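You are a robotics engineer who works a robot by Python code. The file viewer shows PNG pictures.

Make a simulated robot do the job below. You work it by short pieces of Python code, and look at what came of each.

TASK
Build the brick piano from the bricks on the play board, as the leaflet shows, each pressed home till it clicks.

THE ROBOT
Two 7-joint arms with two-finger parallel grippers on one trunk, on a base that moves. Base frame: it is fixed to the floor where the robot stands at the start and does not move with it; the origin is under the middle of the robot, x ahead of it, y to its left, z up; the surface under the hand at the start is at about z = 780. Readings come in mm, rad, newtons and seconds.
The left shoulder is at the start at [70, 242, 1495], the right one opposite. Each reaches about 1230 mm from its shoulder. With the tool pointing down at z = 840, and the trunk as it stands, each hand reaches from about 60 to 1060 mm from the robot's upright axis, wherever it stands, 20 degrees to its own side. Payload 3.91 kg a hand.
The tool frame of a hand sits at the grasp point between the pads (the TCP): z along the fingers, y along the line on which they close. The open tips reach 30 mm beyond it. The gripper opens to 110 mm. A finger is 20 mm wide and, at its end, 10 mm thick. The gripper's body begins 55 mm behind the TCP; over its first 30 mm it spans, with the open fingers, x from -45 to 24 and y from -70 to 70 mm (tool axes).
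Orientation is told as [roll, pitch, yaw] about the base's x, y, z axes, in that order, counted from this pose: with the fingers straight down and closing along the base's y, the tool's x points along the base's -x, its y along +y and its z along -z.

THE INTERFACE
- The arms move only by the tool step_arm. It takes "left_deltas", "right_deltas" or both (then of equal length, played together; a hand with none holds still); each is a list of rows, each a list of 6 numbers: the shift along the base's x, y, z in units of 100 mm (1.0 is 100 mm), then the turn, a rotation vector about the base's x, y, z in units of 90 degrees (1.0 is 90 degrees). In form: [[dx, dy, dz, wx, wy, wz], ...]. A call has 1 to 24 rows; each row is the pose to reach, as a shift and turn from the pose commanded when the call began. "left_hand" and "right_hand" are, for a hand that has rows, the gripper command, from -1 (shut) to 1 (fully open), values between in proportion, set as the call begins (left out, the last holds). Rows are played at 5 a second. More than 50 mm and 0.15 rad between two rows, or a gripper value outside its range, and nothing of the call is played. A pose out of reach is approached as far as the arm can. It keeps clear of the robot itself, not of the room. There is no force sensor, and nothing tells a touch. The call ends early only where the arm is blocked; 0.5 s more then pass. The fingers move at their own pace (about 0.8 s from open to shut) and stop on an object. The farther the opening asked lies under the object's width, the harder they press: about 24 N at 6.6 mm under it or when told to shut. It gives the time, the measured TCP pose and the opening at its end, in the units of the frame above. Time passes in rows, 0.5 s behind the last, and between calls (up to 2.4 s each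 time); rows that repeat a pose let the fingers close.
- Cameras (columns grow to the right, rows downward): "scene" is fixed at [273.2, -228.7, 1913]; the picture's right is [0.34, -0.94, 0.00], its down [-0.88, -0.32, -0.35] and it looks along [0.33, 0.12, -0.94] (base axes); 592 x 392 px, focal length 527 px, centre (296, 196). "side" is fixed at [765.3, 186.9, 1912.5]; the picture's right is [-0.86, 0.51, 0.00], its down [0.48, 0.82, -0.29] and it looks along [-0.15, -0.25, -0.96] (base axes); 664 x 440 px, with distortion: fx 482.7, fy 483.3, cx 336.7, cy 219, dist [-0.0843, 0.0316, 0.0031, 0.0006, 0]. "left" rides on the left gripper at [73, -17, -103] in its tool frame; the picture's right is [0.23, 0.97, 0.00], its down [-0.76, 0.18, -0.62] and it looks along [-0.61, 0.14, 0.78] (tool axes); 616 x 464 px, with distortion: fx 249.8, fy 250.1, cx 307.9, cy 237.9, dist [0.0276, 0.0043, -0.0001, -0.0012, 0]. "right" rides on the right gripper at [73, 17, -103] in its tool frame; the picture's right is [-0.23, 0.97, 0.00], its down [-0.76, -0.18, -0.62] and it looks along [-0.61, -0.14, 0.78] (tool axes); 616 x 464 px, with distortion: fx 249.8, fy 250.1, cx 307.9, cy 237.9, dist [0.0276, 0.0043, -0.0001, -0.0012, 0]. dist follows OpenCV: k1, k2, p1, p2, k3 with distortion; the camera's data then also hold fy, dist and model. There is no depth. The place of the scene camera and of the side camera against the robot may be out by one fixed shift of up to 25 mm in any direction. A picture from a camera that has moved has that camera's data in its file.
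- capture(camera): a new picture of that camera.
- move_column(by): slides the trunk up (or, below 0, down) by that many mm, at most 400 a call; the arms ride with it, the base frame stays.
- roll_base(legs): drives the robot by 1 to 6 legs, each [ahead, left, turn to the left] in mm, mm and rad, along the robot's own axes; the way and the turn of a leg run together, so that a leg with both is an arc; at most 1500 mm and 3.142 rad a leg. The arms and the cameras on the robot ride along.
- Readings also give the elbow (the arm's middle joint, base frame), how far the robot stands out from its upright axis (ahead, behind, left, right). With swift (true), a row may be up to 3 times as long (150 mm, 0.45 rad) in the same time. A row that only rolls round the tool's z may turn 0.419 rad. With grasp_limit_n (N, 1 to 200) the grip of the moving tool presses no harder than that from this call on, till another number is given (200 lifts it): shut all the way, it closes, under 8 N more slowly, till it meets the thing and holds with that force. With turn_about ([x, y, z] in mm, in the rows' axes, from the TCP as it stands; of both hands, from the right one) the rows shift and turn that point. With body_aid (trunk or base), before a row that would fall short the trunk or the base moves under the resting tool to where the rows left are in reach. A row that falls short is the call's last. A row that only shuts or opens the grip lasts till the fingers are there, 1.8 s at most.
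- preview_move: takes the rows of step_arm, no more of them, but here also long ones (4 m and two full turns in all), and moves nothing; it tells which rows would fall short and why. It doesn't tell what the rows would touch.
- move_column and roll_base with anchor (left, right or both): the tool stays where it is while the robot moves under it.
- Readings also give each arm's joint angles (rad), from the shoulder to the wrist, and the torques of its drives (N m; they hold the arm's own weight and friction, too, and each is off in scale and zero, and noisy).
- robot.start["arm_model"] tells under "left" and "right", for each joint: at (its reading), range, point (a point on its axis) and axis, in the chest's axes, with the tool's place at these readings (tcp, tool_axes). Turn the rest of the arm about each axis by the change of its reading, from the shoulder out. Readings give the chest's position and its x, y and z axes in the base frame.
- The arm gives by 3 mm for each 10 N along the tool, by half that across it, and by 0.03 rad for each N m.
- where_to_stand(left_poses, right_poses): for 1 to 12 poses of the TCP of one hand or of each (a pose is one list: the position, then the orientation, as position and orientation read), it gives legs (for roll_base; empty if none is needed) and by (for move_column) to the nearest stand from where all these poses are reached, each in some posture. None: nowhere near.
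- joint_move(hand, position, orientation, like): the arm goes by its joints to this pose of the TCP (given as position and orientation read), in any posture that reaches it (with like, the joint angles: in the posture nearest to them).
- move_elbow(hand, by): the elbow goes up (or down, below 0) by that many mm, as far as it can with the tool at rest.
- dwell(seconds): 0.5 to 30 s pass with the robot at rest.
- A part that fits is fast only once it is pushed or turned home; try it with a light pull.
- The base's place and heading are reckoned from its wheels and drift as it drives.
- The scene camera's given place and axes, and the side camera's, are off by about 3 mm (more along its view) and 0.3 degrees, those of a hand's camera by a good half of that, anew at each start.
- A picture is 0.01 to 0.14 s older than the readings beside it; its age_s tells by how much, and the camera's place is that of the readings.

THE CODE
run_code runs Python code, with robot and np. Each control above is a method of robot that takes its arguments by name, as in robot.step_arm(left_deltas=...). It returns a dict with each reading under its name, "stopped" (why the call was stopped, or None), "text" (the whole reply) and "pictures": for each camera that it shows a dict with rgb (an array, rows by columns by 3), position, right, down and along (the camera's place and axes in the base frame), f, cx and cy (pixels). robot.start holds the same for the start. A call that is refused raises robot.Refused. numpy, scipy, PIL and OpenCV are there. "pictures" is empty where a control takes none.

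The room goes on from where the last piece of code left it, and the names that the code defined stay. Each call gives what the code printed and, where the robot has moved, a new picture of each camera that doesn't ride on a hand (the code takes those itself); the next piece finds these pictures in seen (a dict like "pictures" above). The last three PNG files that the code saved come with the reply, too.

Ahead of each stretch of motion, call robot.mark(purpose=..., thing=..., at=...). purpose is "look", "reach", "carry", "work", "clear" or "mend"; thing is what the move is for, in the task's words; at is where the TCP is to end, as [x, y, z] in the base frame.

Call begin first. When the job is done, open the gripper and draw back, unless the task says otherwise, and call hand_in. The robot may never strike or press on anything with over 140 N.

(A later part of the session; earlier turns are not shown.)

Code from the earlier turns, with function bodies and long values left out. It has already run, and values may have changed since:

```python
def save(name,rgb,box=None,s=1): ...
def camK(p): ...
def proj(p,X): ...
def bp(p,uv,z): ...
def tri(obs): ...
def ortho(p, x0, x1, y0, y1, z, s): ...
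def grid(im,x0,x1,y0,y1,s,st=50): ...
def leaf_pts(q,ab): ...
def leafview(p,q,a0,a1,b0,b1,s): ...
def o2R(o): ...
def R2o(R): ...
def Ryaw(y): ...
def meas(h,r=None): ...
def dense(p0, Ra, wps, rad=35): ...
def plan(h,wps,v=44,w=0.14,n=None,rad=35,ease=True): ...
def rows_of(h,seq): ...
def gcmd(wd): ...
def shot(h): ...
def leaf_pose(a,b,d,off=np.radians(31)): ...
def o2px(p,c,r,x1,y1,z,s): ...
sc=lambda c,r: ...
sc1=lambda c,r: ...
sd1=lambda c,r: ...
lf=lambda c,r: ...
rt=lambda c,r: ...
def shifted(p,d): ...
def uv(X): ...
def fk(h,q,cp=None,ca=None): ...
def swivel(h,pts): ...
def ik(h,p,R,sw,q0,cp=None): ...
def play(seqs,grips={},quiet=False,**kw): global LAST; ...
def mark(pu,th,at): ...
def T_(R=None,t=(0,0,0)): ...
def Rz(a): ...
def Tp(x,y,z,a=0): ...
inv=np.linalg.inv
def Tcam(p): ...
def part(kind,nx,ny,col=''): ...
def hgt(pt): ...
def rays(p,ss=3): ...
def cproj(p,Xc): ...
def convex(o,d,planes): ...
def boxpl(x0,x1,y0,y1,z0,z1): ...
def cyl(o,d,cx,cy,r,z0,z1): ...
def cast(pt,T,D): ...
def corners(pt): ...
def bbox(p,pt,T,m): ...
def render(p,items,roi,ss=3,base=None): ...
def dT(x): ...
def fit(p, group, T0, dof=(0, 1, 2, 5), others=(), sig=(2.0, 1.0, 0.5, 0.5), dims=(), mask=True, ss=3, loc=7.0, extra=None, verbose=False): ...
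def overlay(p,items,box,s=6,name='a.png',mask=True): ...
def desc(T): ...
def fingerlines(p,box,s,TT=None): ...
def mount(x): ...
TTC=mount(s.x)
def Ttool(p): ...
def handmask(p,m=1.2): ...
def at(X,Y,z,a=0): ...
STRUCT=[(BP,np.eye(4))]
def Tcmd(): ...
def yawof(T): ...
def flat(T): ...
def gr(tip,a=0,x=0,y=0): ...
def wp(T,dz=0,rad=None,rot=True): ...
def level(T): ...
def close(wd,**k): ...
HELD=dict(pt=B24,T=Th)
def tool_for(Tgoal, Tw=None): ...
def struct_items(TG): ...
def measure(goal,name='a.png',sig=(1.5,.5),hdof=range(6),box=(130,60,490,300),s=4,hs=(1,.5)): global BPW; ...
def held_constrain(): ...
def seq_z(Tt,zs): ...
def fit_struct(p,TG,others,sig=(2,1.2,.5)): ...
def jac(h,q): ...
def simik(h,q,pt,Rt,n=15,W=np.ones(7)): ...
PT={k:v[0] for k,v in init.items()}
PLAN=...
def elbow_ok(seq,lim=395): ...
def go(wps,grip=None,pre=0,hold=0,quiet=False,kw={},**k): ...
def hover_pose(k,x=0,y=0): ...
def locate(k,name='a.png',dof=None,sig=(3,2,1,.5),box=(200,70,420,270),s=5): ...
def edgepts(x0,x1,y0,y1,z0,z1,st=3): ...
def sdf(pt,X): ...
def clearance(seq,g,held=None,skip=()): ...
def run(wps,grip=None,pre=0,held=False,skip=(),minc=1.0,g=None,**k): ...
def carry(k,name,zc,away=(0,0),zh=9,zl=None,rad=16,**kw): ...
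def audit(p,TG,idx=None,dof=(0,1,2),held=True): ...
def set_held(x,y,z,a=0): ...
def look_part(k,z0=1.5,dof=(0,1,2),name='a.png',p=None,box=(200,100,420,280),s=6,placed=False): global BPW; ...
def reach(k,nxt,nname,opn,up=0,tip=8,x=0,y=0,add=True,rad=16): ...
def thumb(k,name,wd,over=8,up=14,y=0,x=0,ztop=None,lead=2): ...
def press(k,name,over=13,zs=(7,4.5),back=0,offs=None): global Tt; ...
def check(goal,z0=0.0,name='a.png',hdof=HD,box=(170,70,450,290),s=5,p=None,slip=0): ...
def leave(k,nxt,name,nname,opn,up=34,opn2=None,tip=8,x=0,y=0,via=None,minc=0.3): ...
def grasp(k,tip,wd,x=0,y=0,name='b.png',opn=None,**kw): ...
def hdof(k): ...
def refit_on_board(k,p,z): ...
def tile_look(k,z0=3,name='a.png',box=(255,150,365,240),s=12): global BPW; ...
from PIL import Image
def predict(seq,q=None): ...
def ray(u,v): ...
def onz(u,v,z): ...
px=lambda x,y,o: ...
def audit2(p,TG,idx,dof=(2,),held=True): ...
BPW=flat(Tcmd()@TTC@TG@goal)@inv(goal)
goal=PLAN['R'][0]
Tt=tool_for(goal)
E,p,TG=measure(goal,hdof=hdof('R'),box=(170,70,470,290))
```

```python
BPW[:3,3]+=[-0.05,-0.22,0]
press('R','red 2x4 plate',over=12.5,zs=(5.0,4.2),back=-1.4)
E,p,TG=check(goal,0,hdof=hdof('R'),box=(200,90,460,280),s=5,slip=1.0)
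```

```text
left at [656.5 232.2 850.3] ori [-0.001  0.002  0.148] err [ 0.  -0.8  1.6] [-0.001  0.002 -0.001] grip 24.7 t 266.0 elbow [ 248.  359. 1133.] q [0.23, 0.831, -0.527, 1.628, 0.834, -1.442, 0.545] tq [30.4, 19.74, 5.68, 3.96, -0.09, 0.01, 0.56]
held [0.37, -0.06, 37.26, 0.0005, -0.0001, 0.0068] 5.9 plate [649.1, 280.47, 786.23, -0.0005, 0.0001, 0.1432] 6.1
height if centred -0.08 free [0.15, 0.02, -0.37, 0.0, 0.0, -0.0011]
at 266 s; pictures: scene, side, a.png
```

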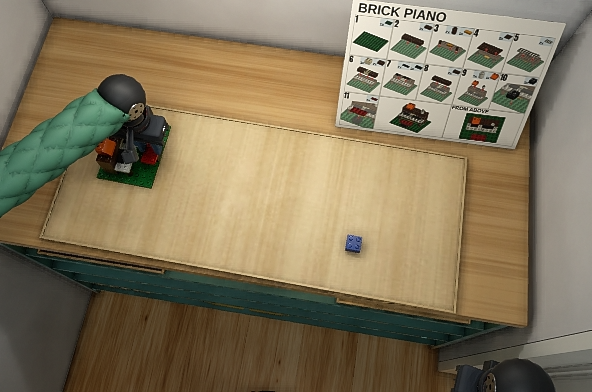

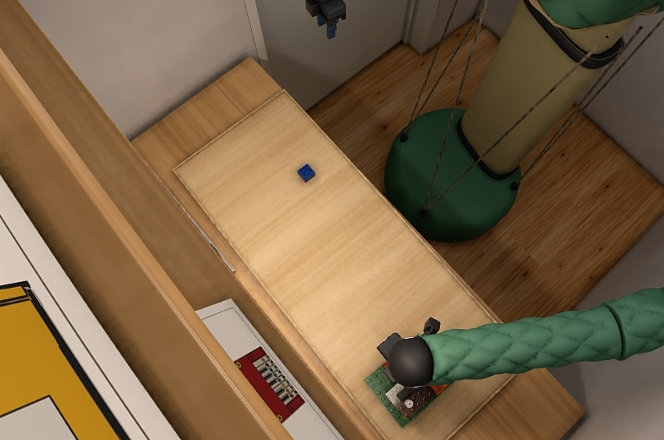

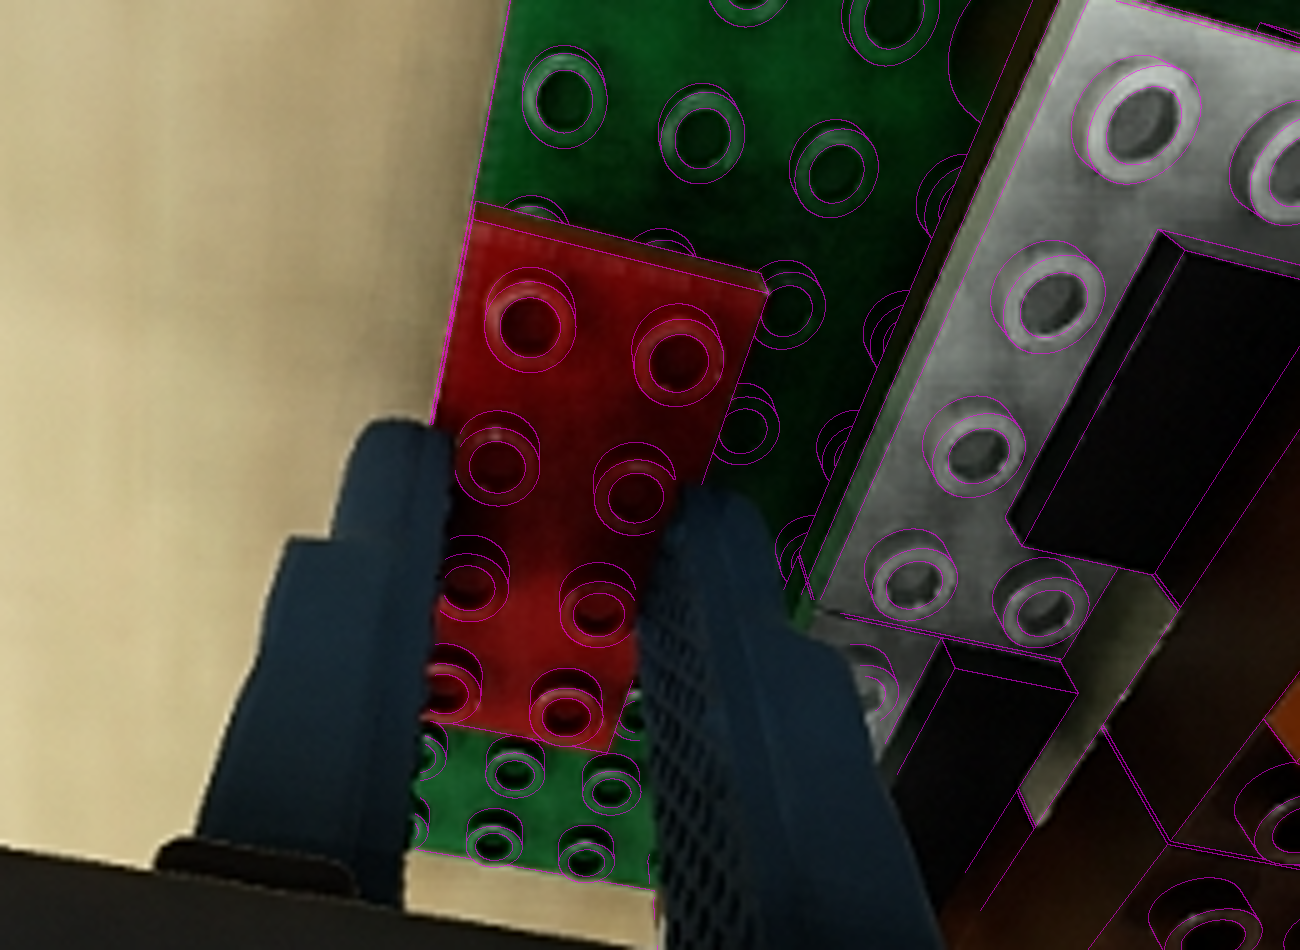

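```python
BPW=flat(Tcmd()@TTC@TG@goal)@inv(goal); STRUCT.append((PT['R'],PLAN['R'][0]))
T0=Tcmd(); Tf=T0.copy(); Tf[:3,3]=[590,130,940]
mark('clear','brick piano',Tf[:3,3])
Tu=T0.copy(); Tu[:3,3]+=[-4,-14,36]
s=seq_z(T0,[0.6])+plan('left',[wp(T0,20,8,False),wp(Tu)],v=25); print(clearance(s,33),elbow_ok(s))
play({'left':s},{'left':32})
run([wp(Tf)],grip=80)
p=shot('left'); save('b.png',p['rgb'],s=2)
```

```text
{'finger': (0.9, 'S20', 0)} 373.0
left at [651.1 220.  886.7] ori [ 0.    -0.003  0.148] err [-1.4  1.   2. ] [ 0.    -0.003 -0.001] grip 31.6 t 267.5 elbow [ 249.  370. 1142.] q [0.23, 0.85, -0.513, 1.707, 0.846, -1.494, 0.588] tq [32.53, 20.21, 6.63, 4.29, -0.26, -0.17, 0.41]
3 rows, clearance {'finger': (27.2, 'S18', 0)} elbow 377.0
left at [588.6 132.4 940.4] ori [-0.001 -0.001  0.15 ] err [-1.4  2.4  0.4] [-0.001 -0.001  0.001] grip 80.3 t 269.5 elbow [ 231.  375. 1136.] q [0.182, 0.857, -0.531, 1.962, 0.82, -1.609, 0.789] tq [27.52, 17.79, 3.29, 4.08, -0.38, -0.13, 0.41]
at 269 s; pictures: scene, side, b.png
```

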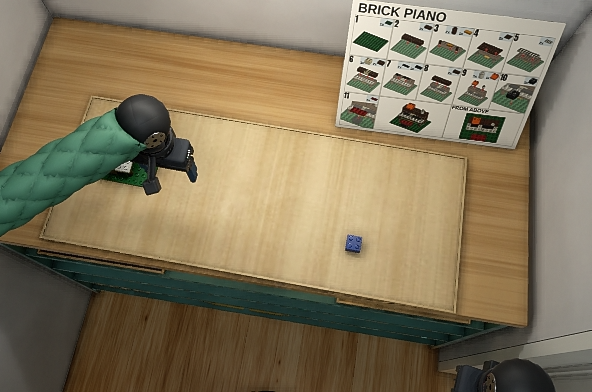

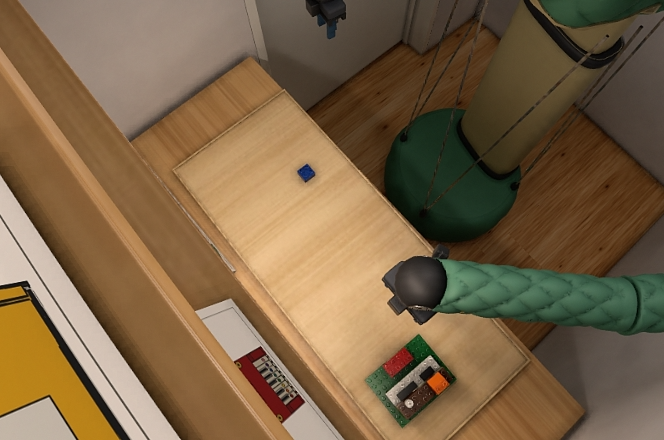

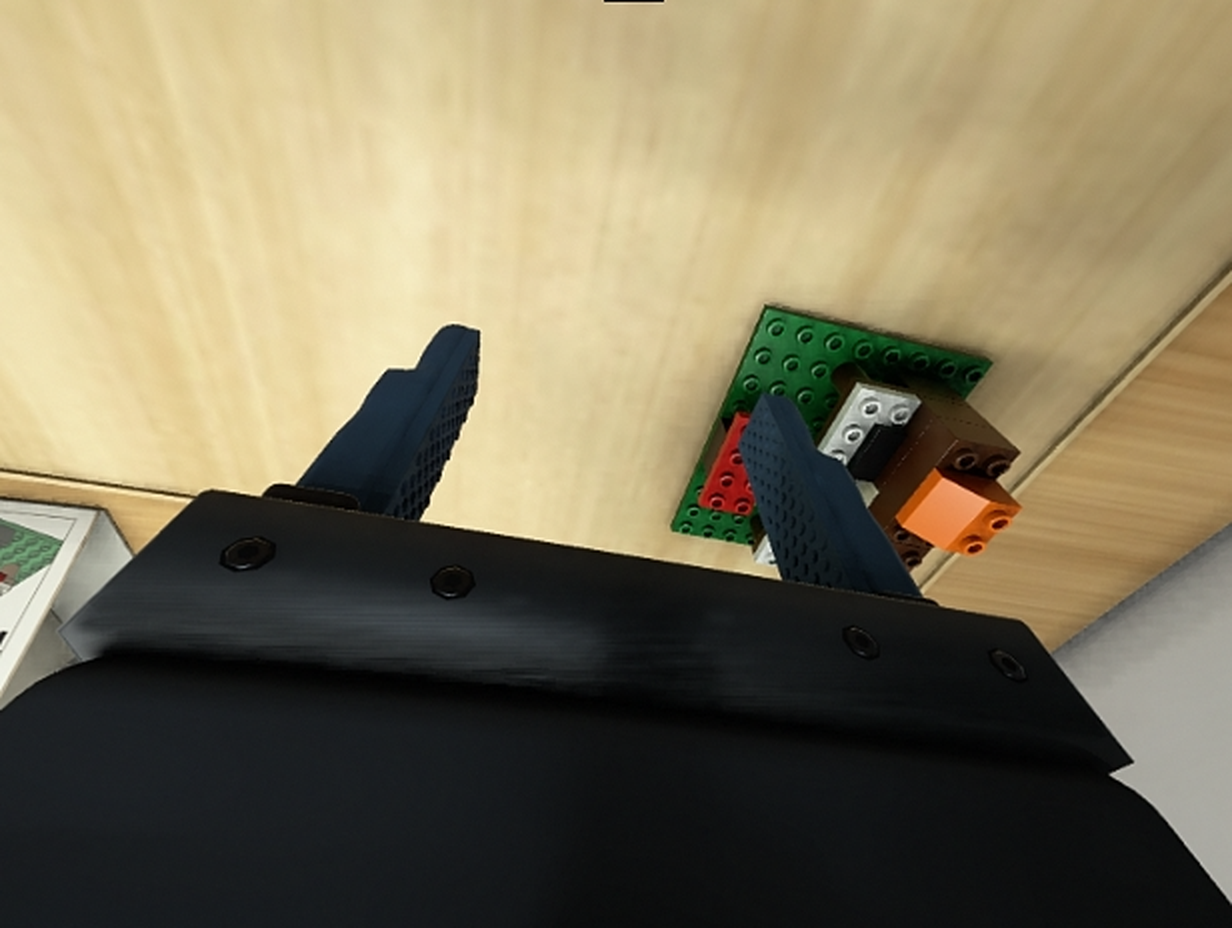

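```python
Cc=Tcmd()@TTC; TG,i2=fit_struct(p,inv(Cc)@BPW,[],sig=(1.5,.5)); print(desc(Cc@TG),i2['rms'])
box=(325,140,525,300); im=overlay(p,struct_items(TG),box,7,'a.png'); save('b.png',p['rgb'],box,7)
audit2(p,TG,[6,8,13,15,18,19,20],held=False)
sd=robot.capture(camera='side')['pictures']['side']['rgb']
A_=Image.fromarray(sd).crop((350,320,470,440)).resize((720,720),Image.LANCZOS).rotate(-135+0,resample=Image.BICUBIC)
B_=Image.open('pics/014_right.png').crop((0,0,210,170)).rotate(180).resize((889,720),Image.LANCZOS)
o=Image.new('RGB',(1609,720)); o.paste(A_,(0,0)); o.paste(B_,(720,0)); o.save('c.png')
```

```text
[648.75, 279.75, 787.48, 0.0004, 0.0032, 0.1434] 10.5
part 6 plate off its seat by ([0.0, 0.0, -0.47, 0.0, 0.0, -0.0], array([0.06], dtype=float32))
part 8 plate off its seat by ([0.0, 0.0, -0.15, 0.0, 0.0, -0.0], array([0.03], dtype=float32))
part 13 tile off its seat by ([-0.0, 0.0, 0.5, 0.0, 0.0, -0.0], array([0.04], dtype=float32))
part 15 brick off its seat by ([0.0, -0.0, -0.26, 0.0, 0.0, -0.0], array([0.02], dtype=float32))
part 18 slope off its seat by ([-0.0, 0.0, 0.12, 0.0, 0.0, -0.0], array([0.02], dtype=float32))
part 19 brick off its seat by ([-0.0, -0.0, 0.79, 0.0, 0.0, -0.0], array([0.19], dtype=float32))
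part 20 plate off its seat by ([0.0, 0.0, -0.03, 0.0, 0.0, -0.0], array([0.04], dtype=float32))
at 269 s; pictures: a.png, b.png, c.png
```

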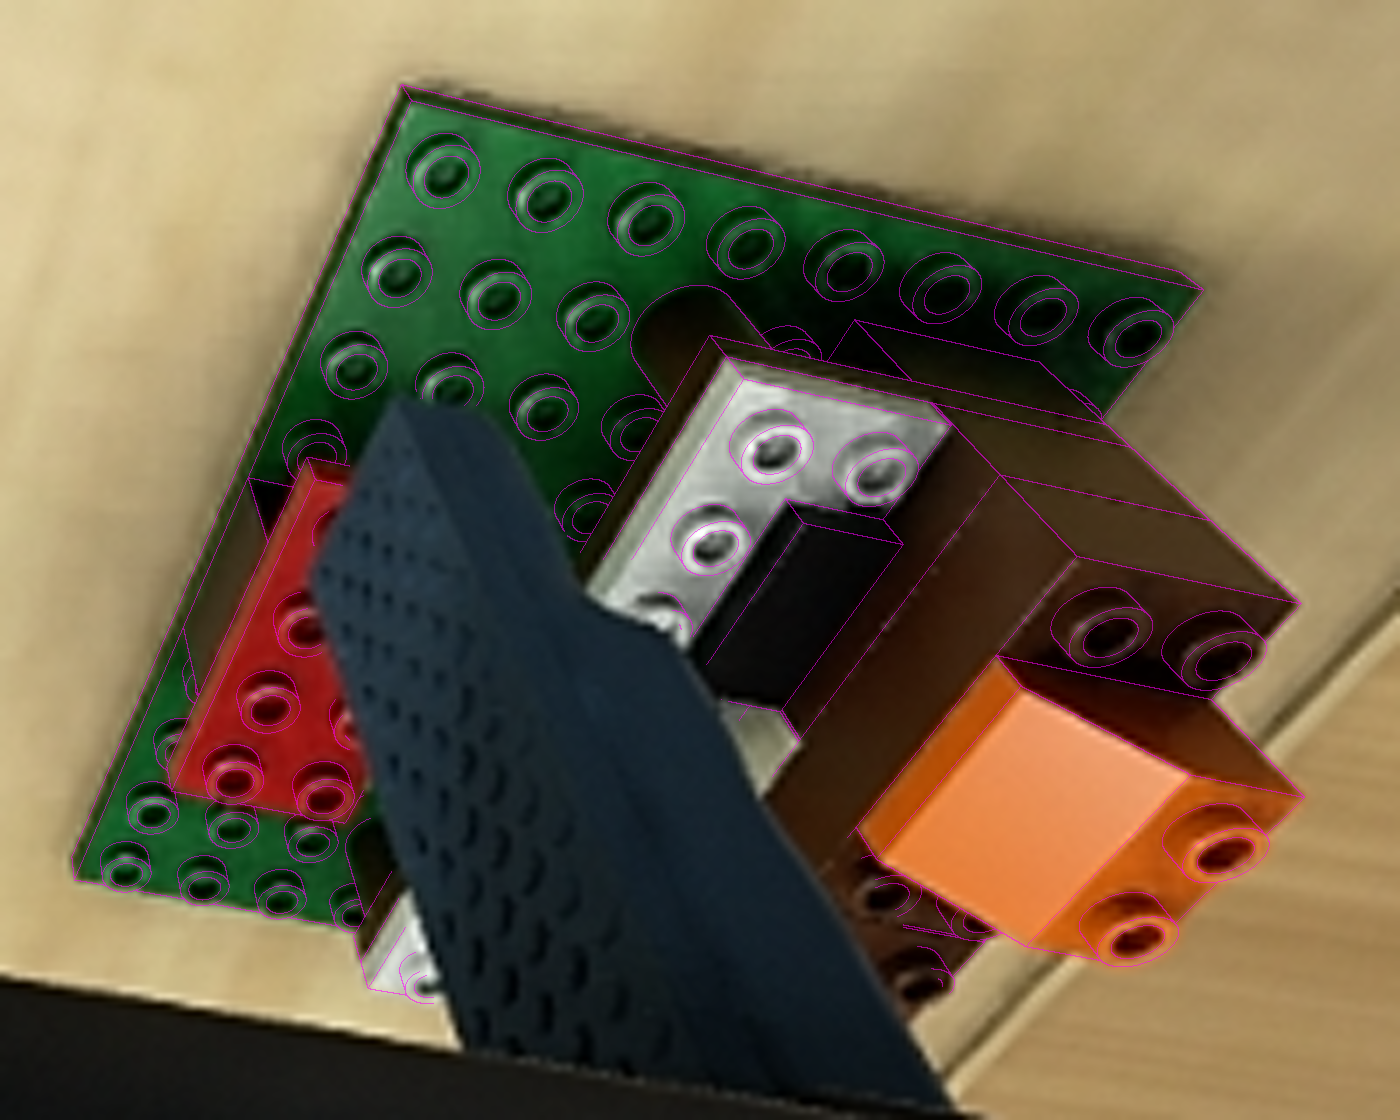

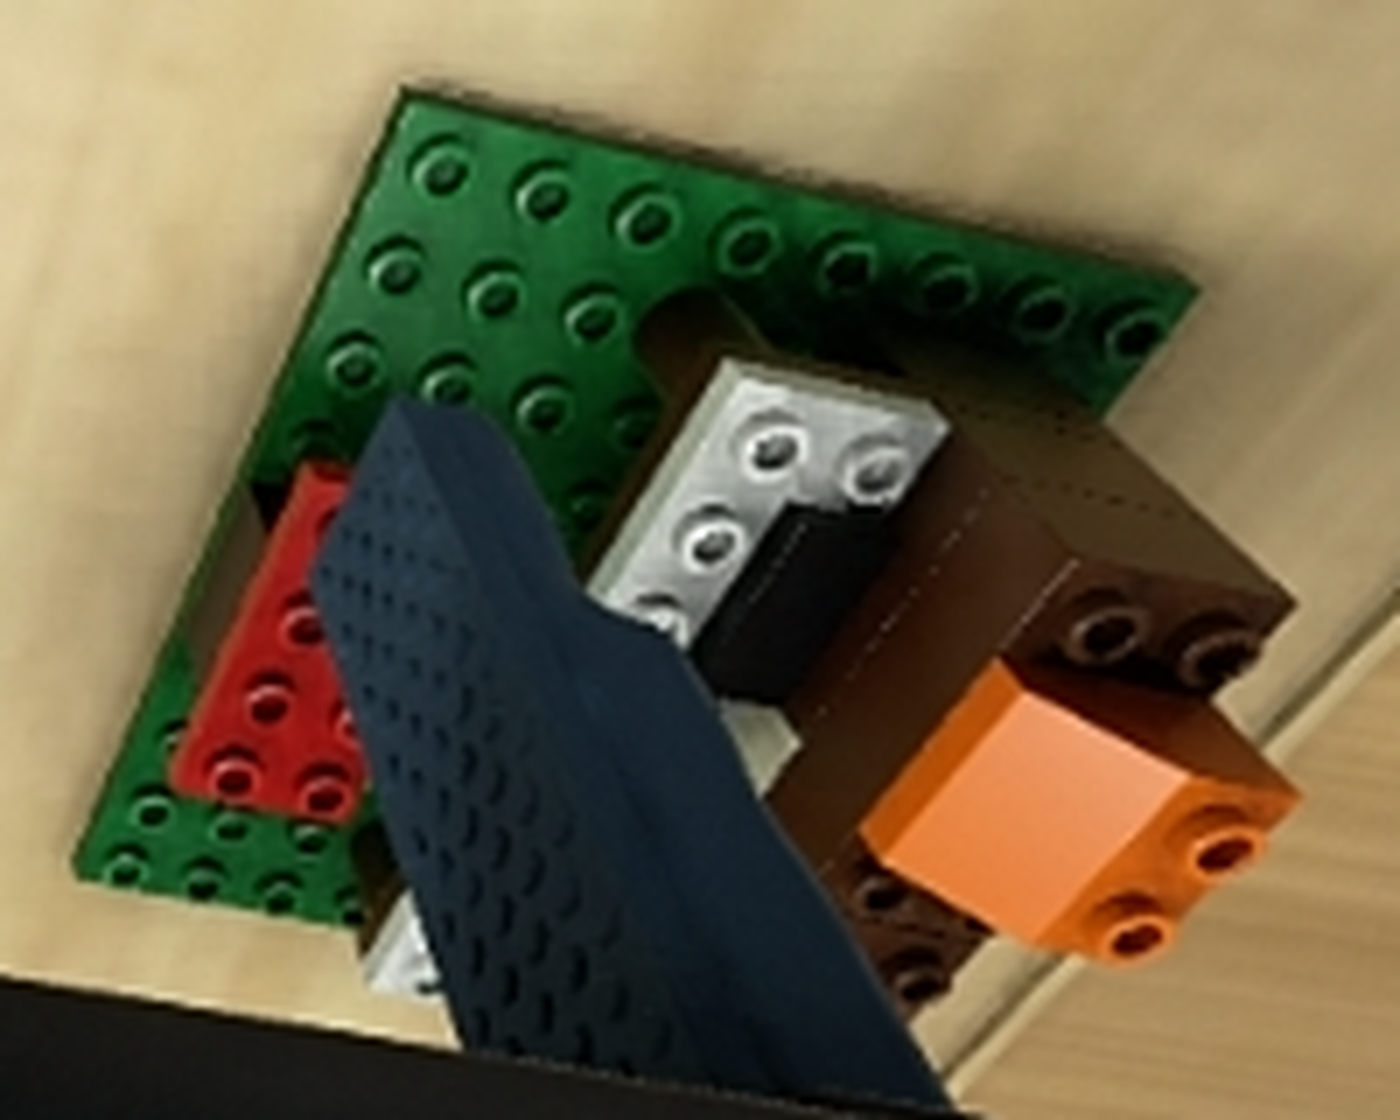

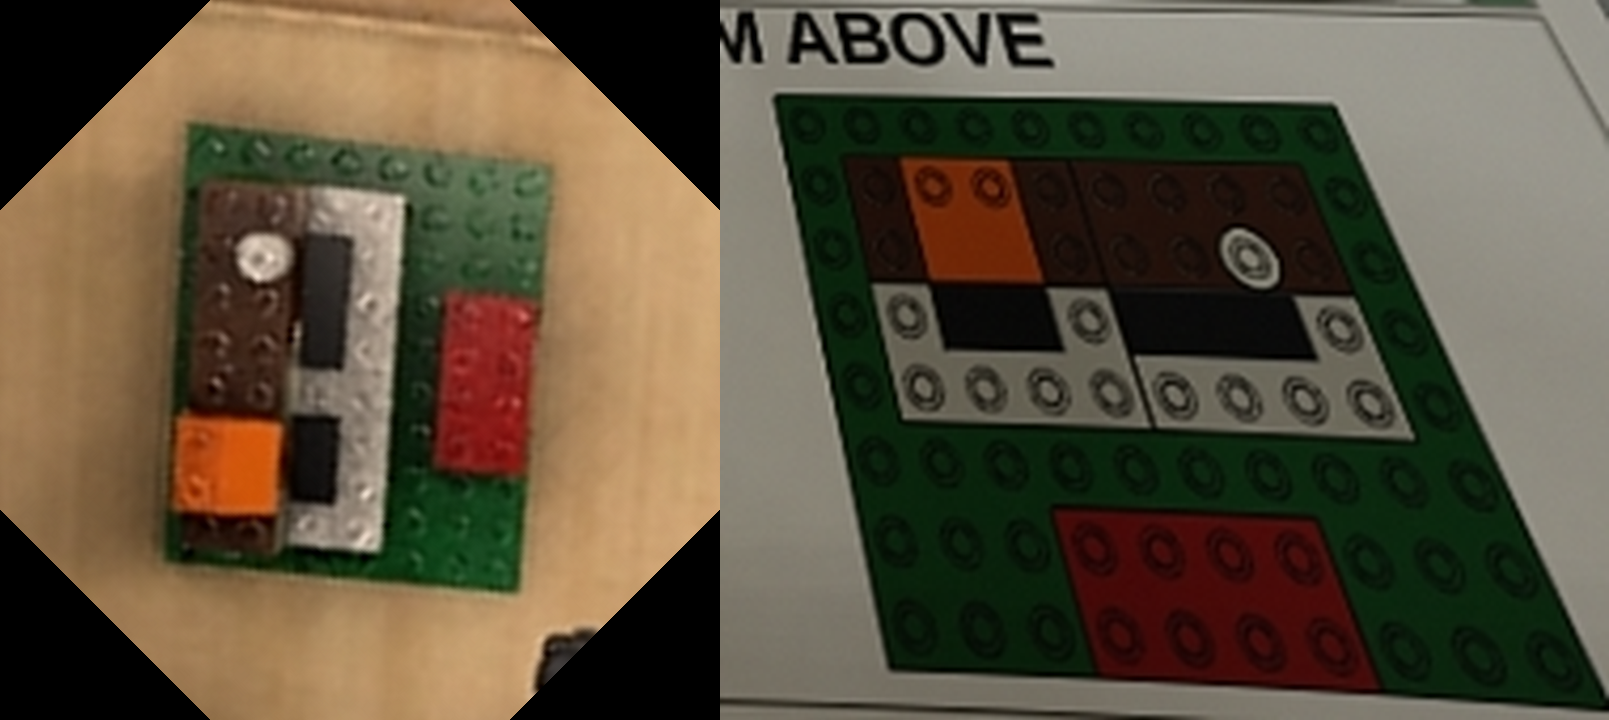

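Request:
hand_in()

```text
Handed in.
```

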